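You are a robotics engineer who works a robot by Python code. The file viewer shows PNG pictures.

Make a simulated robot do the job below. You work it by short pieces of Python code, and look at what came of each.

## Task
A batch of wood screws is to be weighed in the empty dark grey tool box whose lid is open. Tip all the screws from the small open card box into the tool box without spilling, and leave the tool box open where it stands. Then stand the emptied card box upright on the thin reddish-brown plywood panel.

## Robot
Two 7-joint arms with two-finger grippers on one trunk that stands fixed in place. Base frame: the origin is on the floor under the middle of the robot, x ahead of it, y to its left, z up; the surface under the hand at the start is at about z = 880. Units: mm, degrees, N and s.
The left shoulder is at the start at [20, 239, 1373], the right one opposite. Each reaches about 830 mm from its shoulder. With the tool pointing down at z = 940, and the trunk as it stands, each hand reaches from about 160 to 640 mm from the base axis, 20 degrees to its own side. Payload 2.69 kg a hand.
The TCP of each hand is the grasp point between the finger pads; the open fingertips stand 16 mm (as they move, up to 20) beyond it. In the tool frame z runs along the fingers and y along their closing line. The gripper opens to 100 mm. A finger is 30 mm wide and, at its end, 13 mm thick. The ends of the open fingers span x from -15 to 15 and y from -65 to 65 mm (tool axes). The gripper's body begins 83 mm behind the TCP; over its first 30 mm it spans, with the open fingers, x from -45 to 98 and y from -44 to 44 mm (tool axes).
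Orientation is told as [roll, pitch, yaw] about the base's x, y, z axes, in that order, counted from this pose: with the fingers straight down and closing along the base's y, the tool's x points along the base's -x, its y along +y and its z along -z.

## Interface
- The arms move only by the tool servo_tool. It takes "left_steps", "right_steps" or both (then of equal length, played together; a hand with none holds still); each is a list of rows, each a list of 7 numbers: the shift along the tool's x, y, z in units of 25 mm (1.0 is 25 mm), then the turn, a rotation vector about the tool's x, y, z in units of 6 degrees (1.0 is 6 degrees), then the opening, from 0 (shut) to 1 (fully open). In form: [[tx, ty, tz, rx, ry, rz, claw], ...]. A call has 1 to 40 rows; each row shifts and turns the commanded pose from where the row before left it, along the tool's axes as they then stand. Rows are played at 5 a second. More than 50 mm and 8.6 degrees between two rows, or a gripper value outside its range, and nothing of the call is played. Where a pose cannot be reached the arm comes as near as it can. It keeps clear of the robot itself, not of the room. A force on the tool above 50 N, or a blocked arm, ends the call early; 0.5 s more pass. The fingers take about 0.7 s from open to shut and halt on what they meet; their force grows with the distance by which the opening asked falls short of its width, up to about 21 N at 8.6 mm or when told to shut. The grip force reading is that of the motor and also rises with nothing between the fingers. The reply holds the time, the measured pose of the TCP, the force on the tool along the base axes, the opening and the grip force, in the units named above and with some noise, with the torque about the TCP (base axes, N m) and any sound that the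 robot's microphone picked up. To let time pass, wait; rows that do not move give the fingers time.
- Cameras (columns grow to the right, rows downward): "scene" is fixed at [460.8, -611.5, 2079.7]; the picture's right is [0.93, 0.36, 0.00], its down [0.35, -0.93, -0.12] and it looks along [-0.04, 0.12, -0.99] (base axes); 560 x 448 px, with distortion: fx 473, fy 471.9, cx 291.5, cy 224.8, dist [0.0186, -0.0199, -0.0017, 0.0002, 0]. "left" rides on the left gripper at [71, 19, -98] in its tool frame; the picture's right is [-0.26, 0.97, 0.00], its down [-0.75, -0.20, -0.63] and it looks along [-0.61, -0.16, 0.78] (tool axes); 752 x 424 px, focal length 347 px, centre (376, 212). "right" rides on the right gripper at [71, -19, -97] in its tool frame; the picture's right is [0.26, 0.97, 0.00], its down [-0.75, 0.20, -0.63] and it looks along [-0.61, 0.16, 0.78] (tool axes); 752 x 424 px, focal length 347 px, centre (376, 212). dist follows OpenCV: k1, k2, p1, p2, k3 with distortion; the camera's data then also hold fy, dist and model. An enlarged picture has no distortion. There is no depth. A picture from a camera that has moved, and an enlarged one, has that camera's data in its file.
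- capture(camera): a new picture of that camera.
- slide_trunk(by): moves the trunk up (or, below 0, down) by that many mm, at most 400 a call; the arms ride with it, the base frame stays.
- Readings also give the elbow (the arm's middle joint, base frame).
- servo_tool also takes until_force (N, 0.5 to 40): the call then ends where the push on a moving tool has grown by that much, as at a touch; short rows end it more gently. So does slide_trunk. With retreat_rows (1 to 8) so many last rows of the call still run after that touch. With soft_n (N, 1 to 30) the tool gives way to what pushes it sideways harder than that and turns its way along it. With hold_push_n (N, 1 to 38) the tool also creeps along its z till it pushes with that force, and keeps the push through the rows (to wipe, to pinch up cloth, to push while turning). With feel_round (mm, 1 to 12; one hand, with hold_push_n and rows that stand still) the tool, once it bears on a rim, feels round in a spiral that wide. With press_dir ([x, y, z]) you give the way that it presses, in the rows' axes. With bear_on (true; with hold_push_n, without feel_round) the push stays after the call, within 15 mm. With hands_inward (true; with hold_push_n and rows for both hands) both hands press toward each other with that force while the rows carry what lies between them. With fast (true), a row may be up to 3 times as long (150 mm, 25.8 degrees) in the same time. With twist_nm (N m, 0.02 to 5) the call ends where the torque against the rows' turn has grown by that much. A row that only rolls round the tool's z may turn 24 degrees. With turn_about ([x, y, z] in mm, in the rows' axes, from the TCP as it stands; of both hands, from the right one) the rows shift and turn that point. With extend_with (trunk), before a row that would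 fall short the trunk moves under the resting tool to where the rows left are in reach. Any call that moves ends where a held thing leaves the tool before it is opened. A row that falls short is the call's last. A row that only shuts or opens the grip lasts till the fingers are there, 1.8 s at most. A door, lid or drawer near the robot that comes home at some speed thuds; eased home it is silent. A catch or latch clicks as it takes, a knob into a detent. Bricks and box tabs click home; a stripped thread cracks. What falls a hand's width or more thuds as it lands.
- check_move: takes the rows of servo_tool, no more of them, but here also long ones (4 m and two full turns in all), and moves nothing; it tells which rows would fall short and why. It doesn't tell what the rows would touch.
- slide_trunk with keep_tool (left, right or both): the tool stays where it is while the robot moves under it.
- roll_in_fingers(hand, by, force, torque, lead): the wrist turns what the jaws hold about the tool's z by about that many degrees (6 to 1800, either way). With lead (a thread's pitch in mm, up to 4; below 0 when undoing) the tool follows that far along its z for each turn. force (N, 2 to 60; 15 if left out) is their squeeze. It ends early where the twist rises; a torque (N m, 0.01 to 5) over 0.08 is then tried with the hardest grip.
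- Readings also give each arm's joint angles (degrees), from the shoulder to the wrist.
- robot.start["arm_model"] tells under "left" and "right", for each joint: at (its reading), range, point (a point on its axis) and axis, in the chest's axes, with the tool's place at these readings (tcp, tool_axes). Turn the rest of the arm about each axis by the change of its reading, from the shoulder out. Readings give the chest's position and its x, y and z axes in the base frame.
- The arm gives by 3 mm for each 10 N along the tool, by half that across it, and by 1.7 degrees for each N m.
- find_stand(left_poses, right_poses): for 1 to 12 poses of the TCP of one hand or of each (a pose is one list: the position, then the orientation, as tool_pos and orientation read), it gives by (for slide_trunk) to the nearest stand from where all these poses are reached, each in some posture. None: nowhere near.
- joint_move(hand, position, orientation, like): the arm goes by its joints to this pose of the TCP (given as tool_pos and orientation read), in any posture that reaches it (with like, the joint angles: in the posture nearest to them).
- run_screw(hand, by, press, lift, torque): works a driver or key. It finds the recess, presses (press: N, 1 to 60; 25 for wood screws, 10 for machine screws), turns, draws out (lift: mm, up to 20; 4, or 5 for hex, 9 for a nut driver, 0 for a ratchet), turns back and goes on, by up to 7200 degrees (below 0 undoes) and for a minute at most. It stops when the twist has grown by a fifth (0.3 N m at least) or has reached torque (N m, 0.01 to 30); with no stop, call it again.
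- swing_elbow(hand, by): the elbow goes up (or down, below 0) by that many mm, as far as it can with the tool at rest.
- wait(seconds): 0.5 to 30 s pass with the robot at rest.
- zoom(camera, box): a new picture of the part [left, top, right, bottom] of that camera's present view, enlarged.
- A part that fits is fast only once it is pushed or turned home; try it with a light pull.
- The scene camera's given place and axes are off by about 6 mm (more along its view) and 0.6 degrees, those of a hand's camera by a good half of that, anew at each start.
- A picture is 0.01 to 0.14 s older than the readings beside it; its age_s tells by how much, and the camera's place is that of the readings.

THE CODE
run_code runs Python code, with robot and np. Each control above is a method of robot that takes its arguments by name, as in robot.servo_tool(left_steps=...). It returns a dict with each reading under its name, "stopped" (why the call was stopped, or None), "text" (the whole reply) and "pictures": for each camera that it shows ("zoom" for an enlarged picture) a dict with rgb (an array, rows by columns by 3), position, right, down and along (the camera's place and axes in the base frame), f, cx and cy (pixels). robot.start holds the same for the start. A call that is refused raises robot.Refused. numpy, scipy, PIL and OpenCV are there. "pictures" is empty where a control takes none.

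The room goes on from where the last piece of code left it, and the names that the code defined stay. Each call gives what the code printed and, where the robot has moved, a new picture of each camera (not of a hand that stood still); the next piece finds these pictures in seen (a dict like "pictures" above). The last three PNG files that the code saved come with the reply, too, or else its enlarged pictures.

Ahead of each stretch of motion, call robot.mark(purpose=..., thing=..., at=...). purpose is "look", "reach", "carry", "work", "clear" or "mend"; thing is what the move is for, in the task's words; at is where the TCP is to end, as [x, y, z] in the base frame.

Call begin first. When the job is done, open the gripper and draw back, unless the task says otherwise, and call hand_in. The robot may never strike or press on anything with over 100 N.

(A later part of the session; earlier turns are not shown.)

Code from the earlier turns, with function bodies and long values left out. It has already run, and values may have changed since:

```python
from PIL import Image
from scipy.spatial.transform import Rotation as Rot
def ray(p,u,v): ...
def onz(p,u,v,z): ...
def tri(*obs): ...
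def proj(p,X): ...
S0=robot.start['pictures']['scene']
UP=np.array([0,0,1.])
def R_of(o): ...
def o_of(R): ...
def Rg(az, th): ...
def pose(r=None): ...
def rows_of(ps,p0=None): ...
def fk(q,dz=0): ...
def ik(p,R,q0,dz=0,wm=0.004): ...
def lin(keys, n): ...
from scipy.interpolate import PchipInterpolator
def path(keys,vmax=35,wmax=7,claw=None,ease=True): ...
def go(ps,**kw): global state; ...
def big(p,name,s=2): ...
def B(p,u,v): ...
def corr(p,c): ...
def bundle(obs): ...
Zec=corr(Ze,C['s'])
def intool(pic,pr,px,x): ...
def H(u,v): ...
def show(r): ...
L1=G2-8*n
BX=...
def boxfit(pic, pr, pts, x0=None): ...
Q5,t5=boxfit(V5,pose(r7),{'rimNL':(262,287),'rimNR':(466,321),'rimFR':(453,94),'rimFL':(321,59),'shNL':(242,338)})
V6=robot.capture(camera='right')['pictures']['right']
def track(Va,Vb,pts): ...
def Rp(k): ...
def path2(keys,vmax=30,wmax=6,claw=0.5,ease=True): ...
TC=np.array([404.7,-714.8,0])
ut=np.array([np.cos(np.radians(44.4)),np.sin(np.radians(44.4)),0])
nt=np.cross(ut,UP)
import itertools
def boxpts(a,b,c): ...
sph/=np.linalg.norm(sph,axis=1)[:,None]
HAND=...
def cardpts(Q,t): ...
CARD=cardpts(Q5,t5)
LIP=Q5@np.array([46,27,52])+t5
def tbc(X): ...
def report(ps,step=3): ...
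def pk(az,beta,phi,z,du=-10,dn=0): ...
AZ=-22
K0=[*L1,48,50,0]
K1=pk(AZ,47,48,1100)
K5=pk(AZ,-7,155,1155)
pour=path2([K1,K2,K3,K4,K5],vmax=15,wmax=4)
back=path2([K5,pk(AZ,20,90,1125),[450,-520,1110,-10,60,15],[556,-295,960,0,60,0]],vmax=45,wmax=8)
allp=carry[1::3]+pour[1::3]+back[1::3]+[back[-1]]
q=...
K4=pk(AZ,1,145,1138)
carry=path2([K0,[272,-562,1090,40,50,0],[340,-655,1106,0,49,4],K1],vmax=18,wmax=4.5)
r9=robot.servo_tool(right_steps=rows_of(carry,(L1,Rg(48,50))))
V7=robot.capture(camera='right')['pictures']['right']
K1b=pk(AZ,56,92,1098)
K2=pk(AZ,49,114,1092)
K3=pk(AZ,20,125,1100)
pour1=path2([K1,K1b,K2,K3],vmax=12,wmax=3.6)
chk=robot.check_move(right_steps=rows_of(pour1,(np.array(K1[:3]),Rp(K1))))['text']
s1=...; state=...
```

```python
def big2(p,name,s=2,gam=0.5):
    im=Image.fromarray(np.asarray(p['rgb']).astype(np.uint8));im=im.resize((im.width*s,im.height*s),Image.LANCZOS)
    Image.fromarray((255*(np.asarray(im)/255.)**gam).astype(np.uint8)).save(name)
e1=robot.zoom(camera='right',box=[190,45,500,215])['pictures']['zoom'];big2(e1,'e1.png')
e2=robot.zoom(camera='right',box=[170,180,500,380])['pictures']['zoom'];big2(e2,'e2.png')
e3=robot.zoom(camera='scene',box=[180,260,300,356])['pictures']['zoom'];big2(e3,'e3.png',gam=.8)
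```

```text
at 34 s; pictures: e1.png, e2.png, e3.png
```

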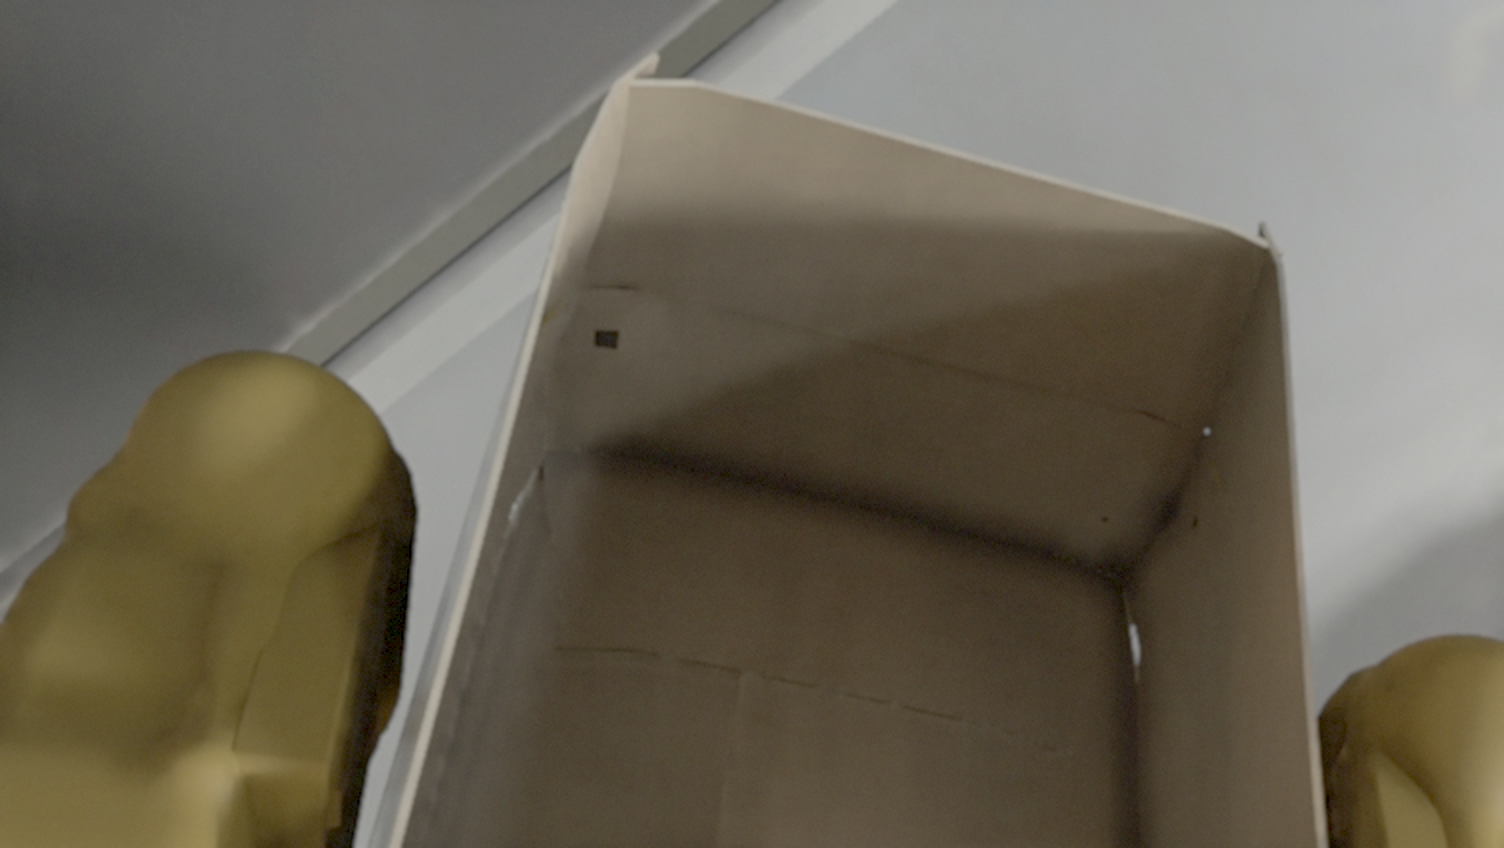

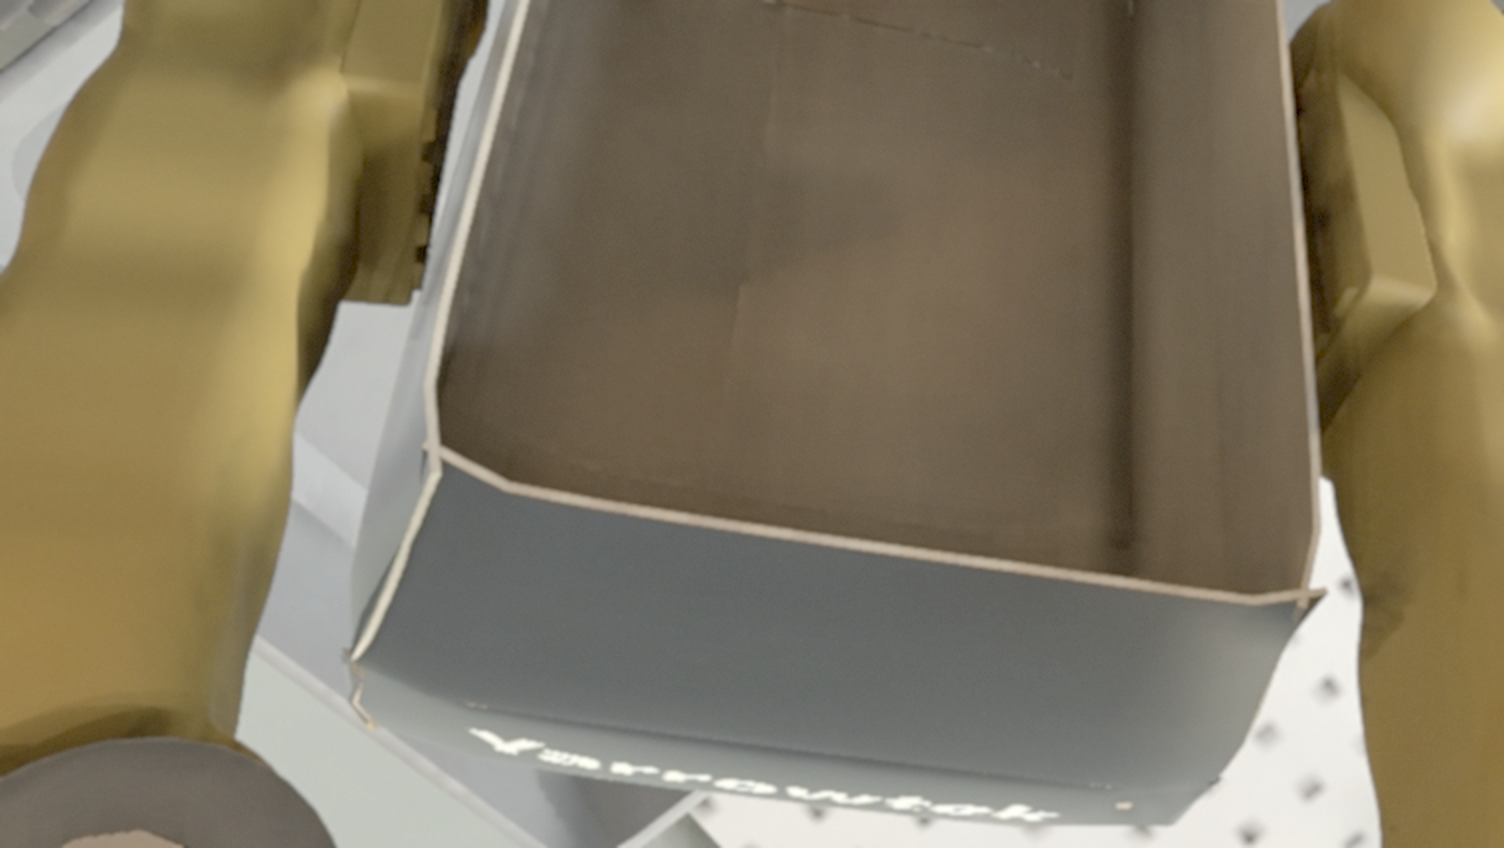

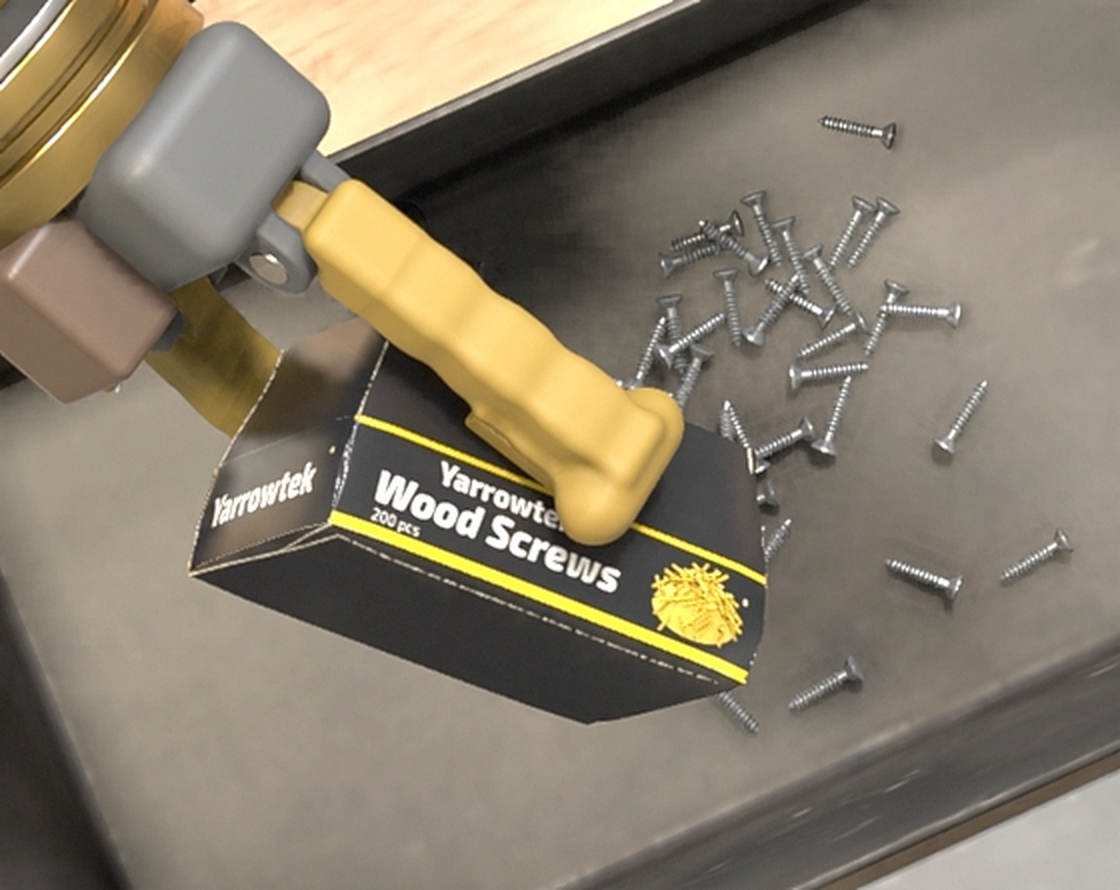

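```python
KP=[558,-291,942,17,67,0]
back=path2([K3,[385,-690,1118,-15,60,85],[450,-520,1114,4,53,22],[540,-325,1030,16,55,0],KP],vmax=30,wmax=6.5);print(len(back));report(back)
st=(np.array(K3[:3]),Rp(K3))
chk=robot.check_move(right_steps=rows_of(back+[(np.array([558,-291,915.]),Rg(17,70),.5),(np.array([510,-306,990.]),Rg(17,60),.5)],st))['text'];print(chk)
if chk.startswith('every'):
    robot.mark(purpose='carry',thing='emptied card box',at=[558,-291,917])
    r11=robot.servo_tool(right_steps=rows_of(back,st));state=r11;show(r11)
    V9=robot.capture(camera='right')['pictures']['right'];big(V9,'v9.png')
    s1=robot.zoom(camera='scene',box=[140,210,380,402])['pictures']['zoom'];big(s1,'s1.png')
```

```text
29
0 [ 368.2 -723.4 1101.1] lip [  -8.8   -0.7 1047.7] hand low [ -19.3 -135.9 1044. ] card low 1045.0 g [52. 78. 34.]
3 [ 372.6 -716.1 1110.5] lip [   8.    -9.9 1059.6] hand low [ -29.1  -24.9 1051.3] card low 1053.0 g [51. 85. 11.]
6 [ 382.9 -694.4 1117.8] lip [  41.3  -25.  1074.1] hand low [ -17.8  -31.  1060.6] card low 1053.0 g [ 47.  86. -21.]
9 [ 397.  -660.3 1117.7] lip [  84.1  -43.  1084.7] hand low [  30.7  -58.9 1060.1] card low 1050.0 g [ 41.  76. -51.]
12 [ 416.9 -606.3 1116.7] lip [ 142.   -68.3 1095.6] hand low [  97.1  -95.9 1065.1] card low 1050.0 g [ 35.  56. -75.]
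15 [ 446.  -529.7 1114.4] lip [ 219.4 -100.9 1104.4] hand low [ 183.5 -139.5 1073.9] card low 1053.0 g [ 32.  30. -90.]
18 [ 481.  -449.3 1099.8] lip [ 301.3 -133.  1096.3] hand low [ 269.9 -176.6 1067.6] card low 1044.0 g [ 29.  13. -95.]
21 [ 516.  -374.  1067.5] lip [ 379.1 -162.  1068.2] hand low [ 350.1 -208.3 1041.4] card low 1016.0 g [ 28.   1. -96.]
24 [ 546.  -313.2 1011.6] lip [ 442.9 -185.6 1016.1] hand low [ 414.8 -231.7  988.1] card low 962.0 g [ 23.  -3. -97.]
27 [ 557.1 -292.5  949.2] lip [ 464.1 -193.9  962.5] hand low [ 440.  -237.4  927.4] card low 908.0 g [   7.   -3. -100.]
28 [ 558. -291.  942.] lip [ 465.6 -194.5  956.2] hand low [ 442.  -237.7  920.4] card low 902.0 g [   5.   -3. -100.]
every row is in reach
{'stopped': None, 'time_s': 41.0, 'tool_pos': [556.7, -290.2, 942.9], 'orientation': [0.1, 66.9, -162.8], 'ft_force': [-0.1, -0.6, -5.5], 'ft_torque': [-0.02, 0.0, -0.03], 'opening': 72.6, 'grasp_force': 20.1, 'joint angles': [81.0, 36.7, 26.9, 85.3, 132.7, -52.8, -18.2], 'elbow': [280.1, -421.3, 1308.6]} []
at 41 s; pictures: scene, right, v9.png, s1.png
```

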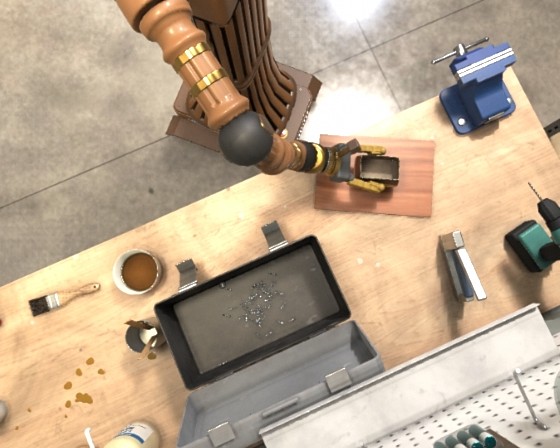

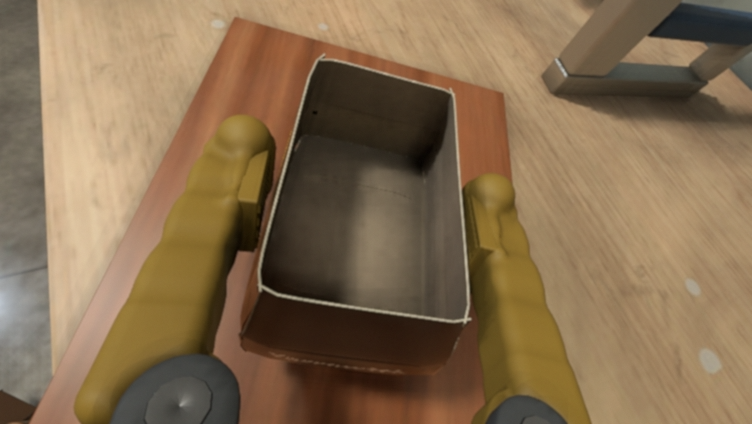

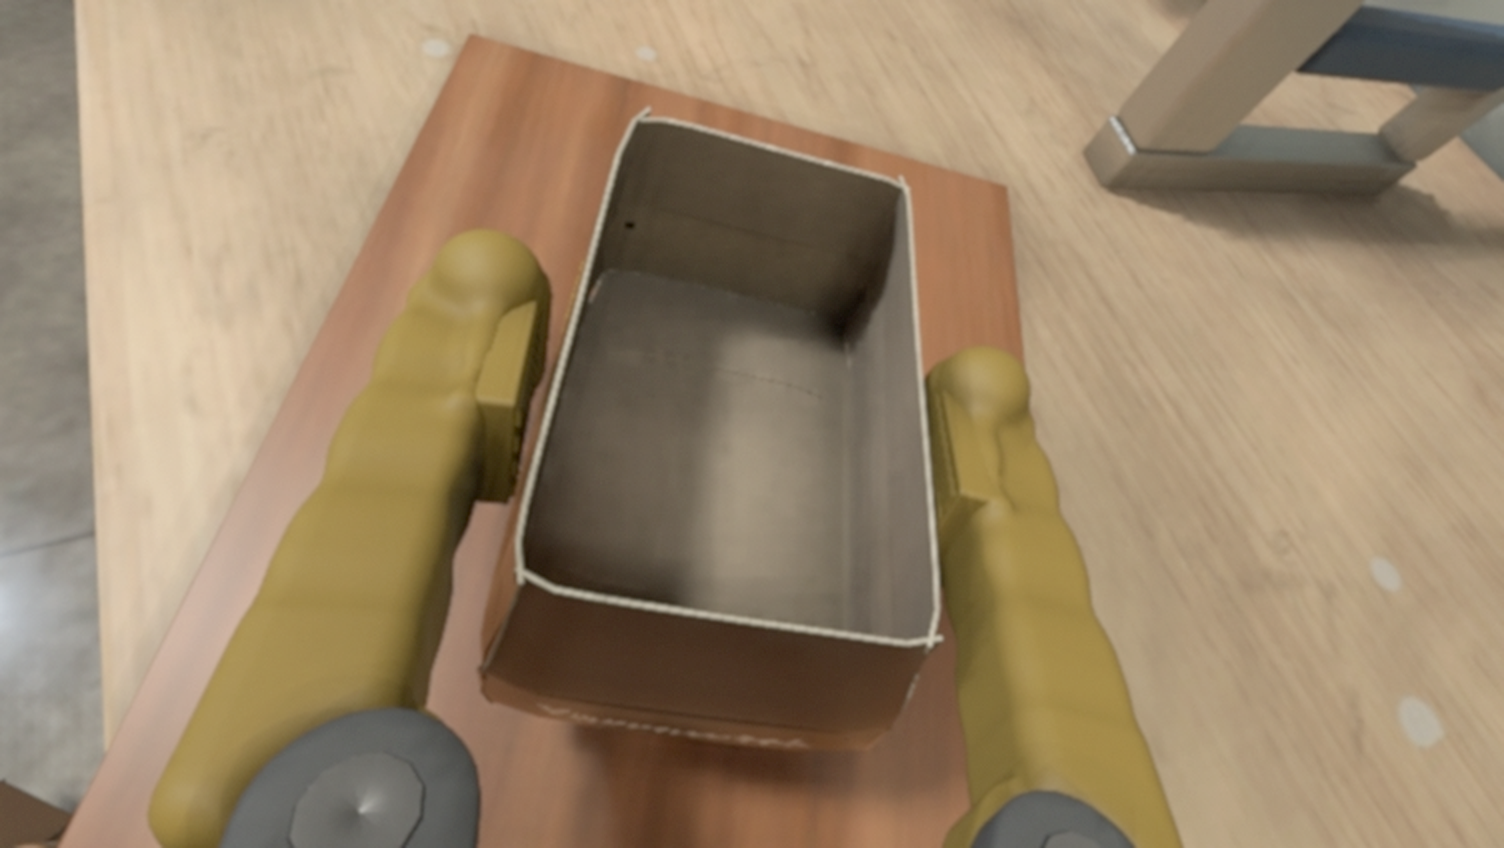

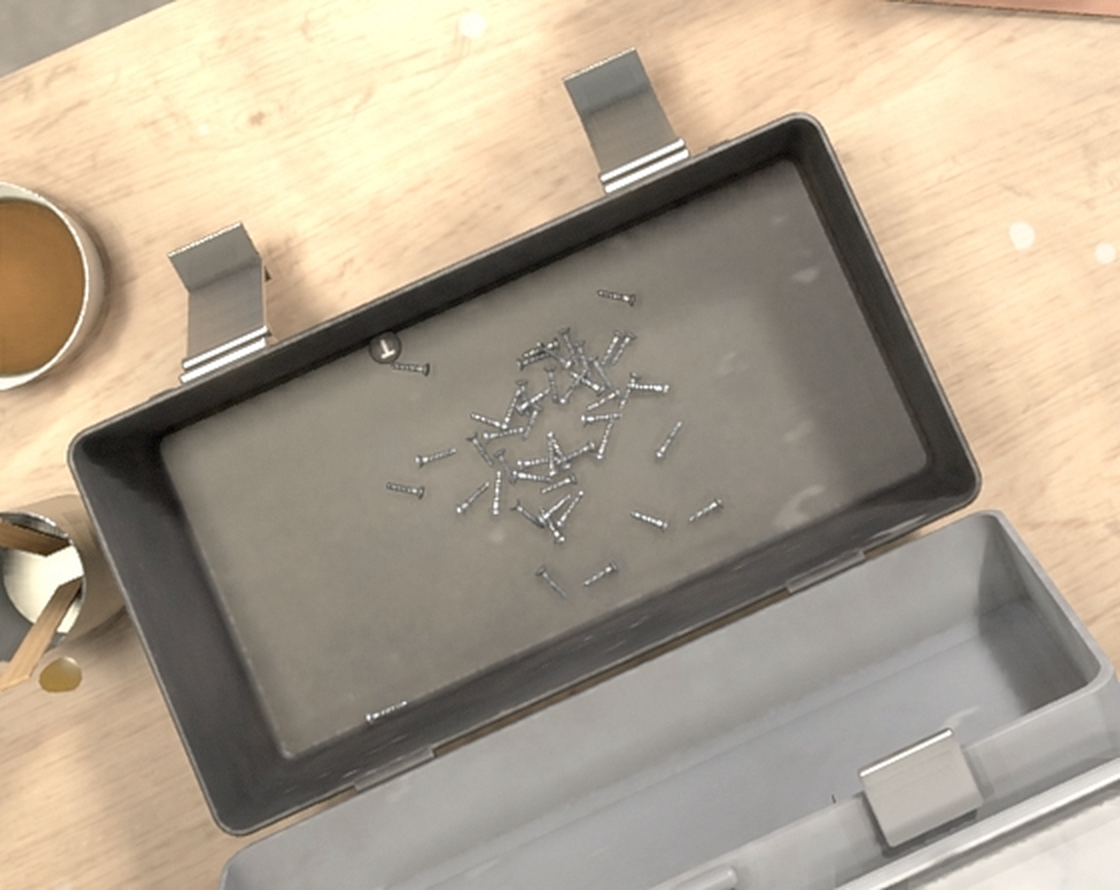

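```python
BX['flFR']=(53.1,32.9,0.4)
Q9,t9=boxfit(V9,pose(r11),{'rimNL':H(523,575),'rimNR':H(931,640),'rimFR':H(903,184),'rimFL':H(641,119),'shNL':H(485,670),'flFR':H(845,338)})
th=float(np.clip(np.degrees(np.arccos(-Q9[2,2])),67,72));hT=(-Q9.T@t9)[2];print(th,hT)
KE=[558,-291,881+hT-6,17,th,0]
down=path2([KP,[558,-291,881+hT+8,17,th,0],KE],vmax=3.5,wmax=1.5,ease=False)
robot.mark(purpose='carry',thing='emptied card box',at=[558,-291,float(881+hT)])
r12=robot.servo_tool(right_steps=rows_of(down,(np.array(KP[:3],float),Rp(KP))),until_force=5);state=r12;show(r12)
```

```text
rms 3.03 TCP in box (e,left,up) [-7.6  0.1 37.5] pad back [-26.5   0.3  44.1] theta_eff 70.8 y axis [  -0.9 -100.     0.5]
70.8039300302436 37.47785522410481
{'stopped': "stopped in row 9 (right hand): the force on the tool changed by as much as was asked; the commanded pose now lies on the row's line, as far along as the tool got", 'time_s': 43.3, 'tool_pos': [557.9, -290.1, 922.3], 'orientation': [-0.3, 71.1, -163.4], 'ft_force': [0.2, -0.3, -3.9], 'ft_torque': [0.0, -0.01, -0.01], 'opening': 72.6, 'grasp_force': 19.3, 'joint angles': [74.1, 34.6, 29.2, 78.0, 129.4, -57.3, -14.5], 'elbow': [275.9, -410.4, 1276.4]} ["stopped in row 9 (right hand): the force on the tool changed by as much as was asked; the commanded pose now lies on the row's line, as far along as the tool got"]
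at 43 s; pictures: scene, right
```

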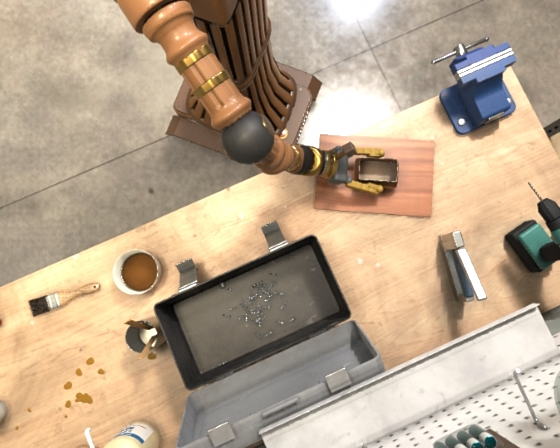

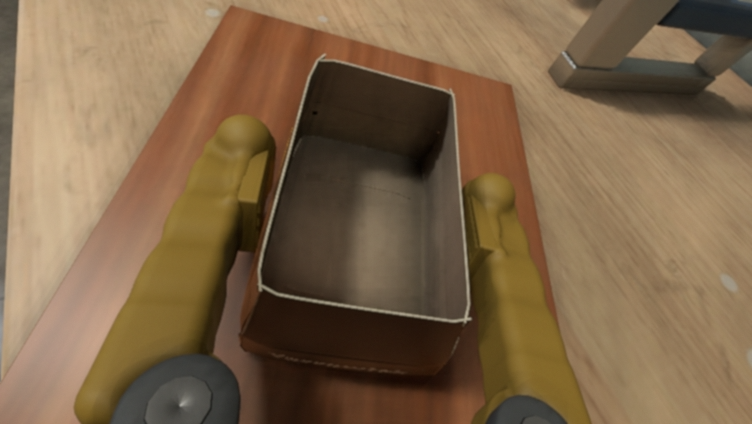

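```python
p,R=pose();f_=np.array([np.cos(np.radians(17)),np.sin(np.radians(17)),0])
q=p+[0,0,-1.5]
robot.mark(purpose='clear',thing='emptied card box',at=[float(x) for x in q-110*f_+[0,0,150]])
r13=robot.servo_tool(right_steps=rows_of([(p+[0,0,-.8],R,.5),(q,R,.5),(q,R,.75),(q,R,1.0),(q,R,1.0)]));state=r13;show(r13)
if r13['stopped'] is None and r13['right_opening']>95:
    out=path2([[*q,17,71,0],[*(q-45*f_+[0,0,35]),17,68,0],[*(q-110*f_+[0,0,150]),17,52,0]],vmax=25,wmax=4,claw=1.0)
    r14=robot.servo_tool(right_steps=rows_of(out));state=r14;show(r14)
w1=robot.zoom(camera='scene',box=[300,120,450,230])['pictures']['zoom'];big(w1,'w1.png')
w2=robot.zoom(camera='scene',box=[90,170,420,448])['pictures']['zoom'];big(w2,'w2.png')
S9=robot.capture(camera='scene')['pictures']['scene']
Image.fromarray(np.hstack([S0['rgb'],S9['rgb']]).astype(np.uint8)).save('w3.png')
```

```text
{'stopped': None, 'time_s': 44.7, 'tool_pos': [558.7, -291.5, 921.0], 'orientation': [-0.3, 70.7, -163.6], 'ft_force': [0.4, -0.2, 0.1], 'mean force': [-0.12, -0.1, 0.04], 'ft_torque': [-0.01, 0.03, -0.01], 'opening': 99.5, 'grasp_force': 0.0, 'joint angles': [74.1, 34.5, 29.2, 78.1, 129.7, -57.0, -14.7], 'elbow': [275.9, -410.4, 1276.4]} []
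{'stopped': None, 'time_s': 47.9, 'tool_pos': [451.7, -321.5, 1068.9], 'orientation': [0.1, 52.2, -162.8], 'ft_force': [0.2, 0.6, 0.6], 'ft_torque': [0.02, 0.03, 0.0], 'opening': 99.5, 'grasp_force': 0.0, 'joint angles': [123.8, 51.3, 1.8, 125.7, 147.4, -41.0, -38.4], 'elbow': [204.5, -491.2, 1464.5]} []
at 48 s; pictures: scene, right, w1.png, w2.png, w3.png
```

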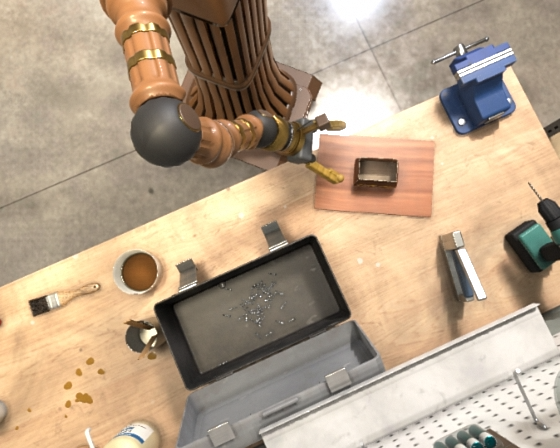

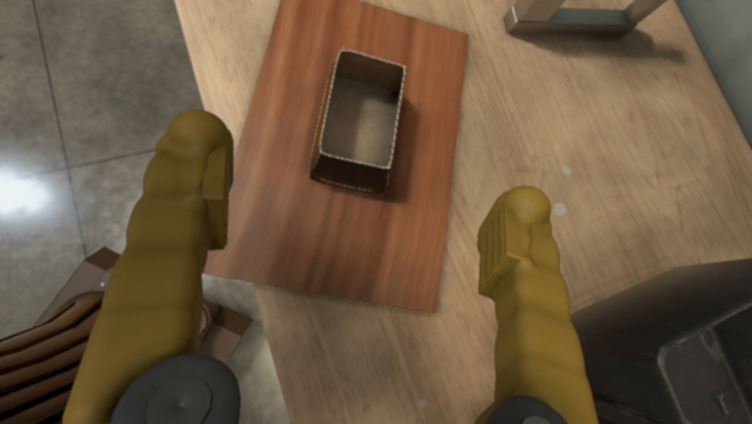

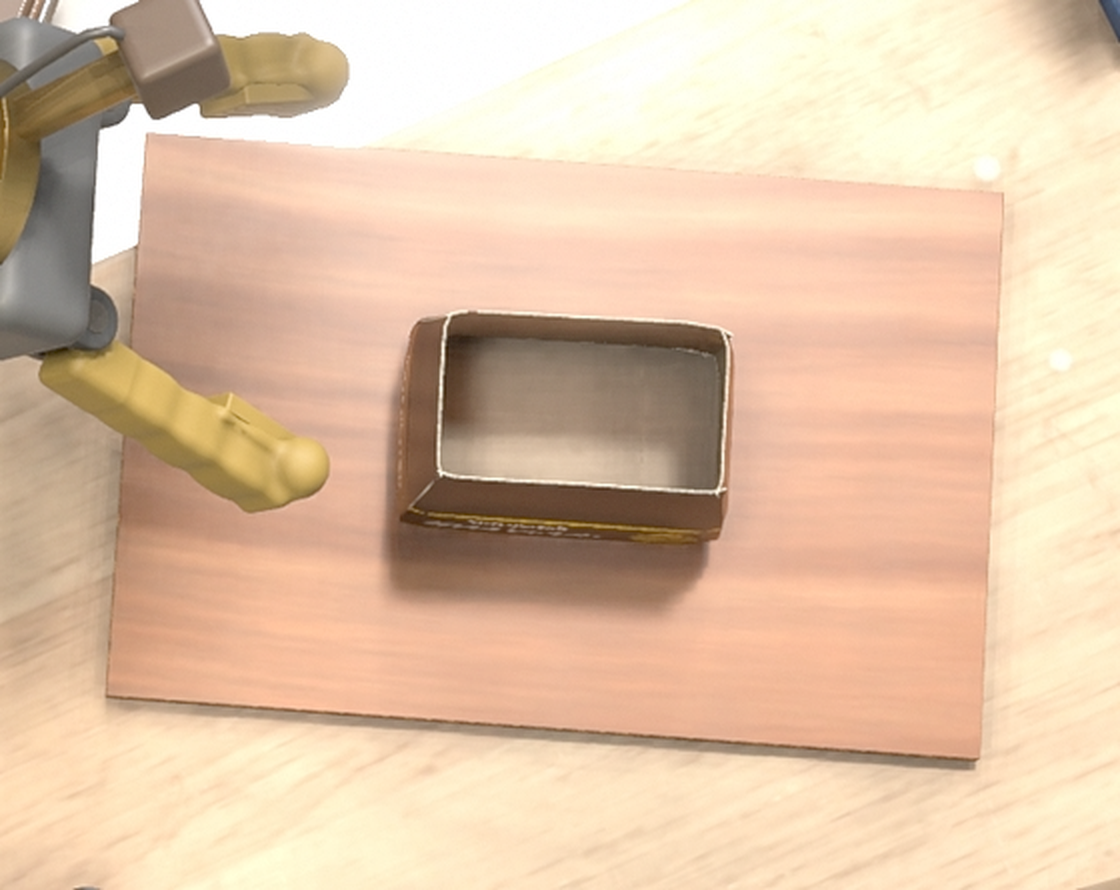

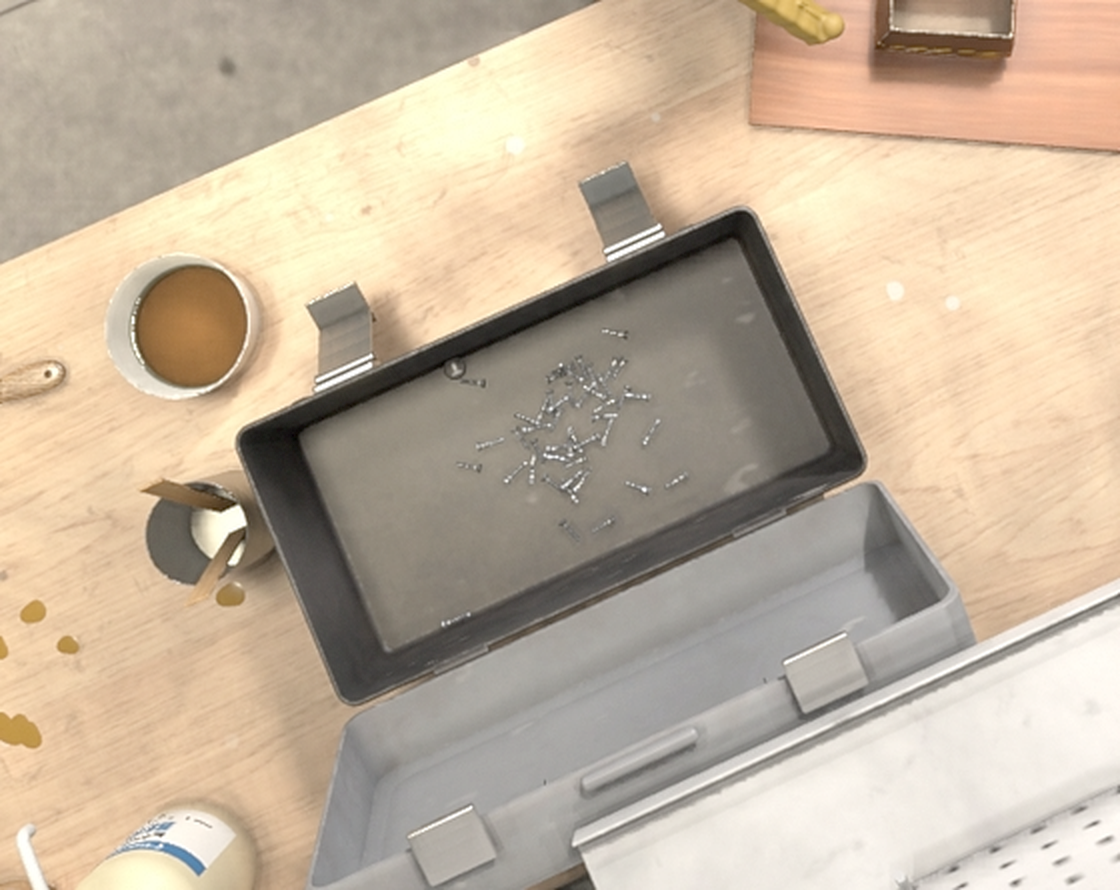

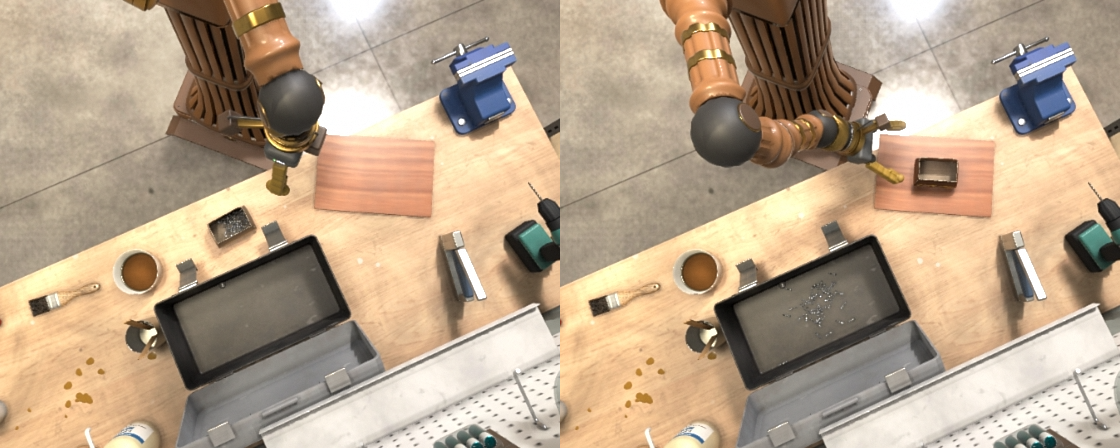

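Request:
hand_in()

```text
Handed in.
```

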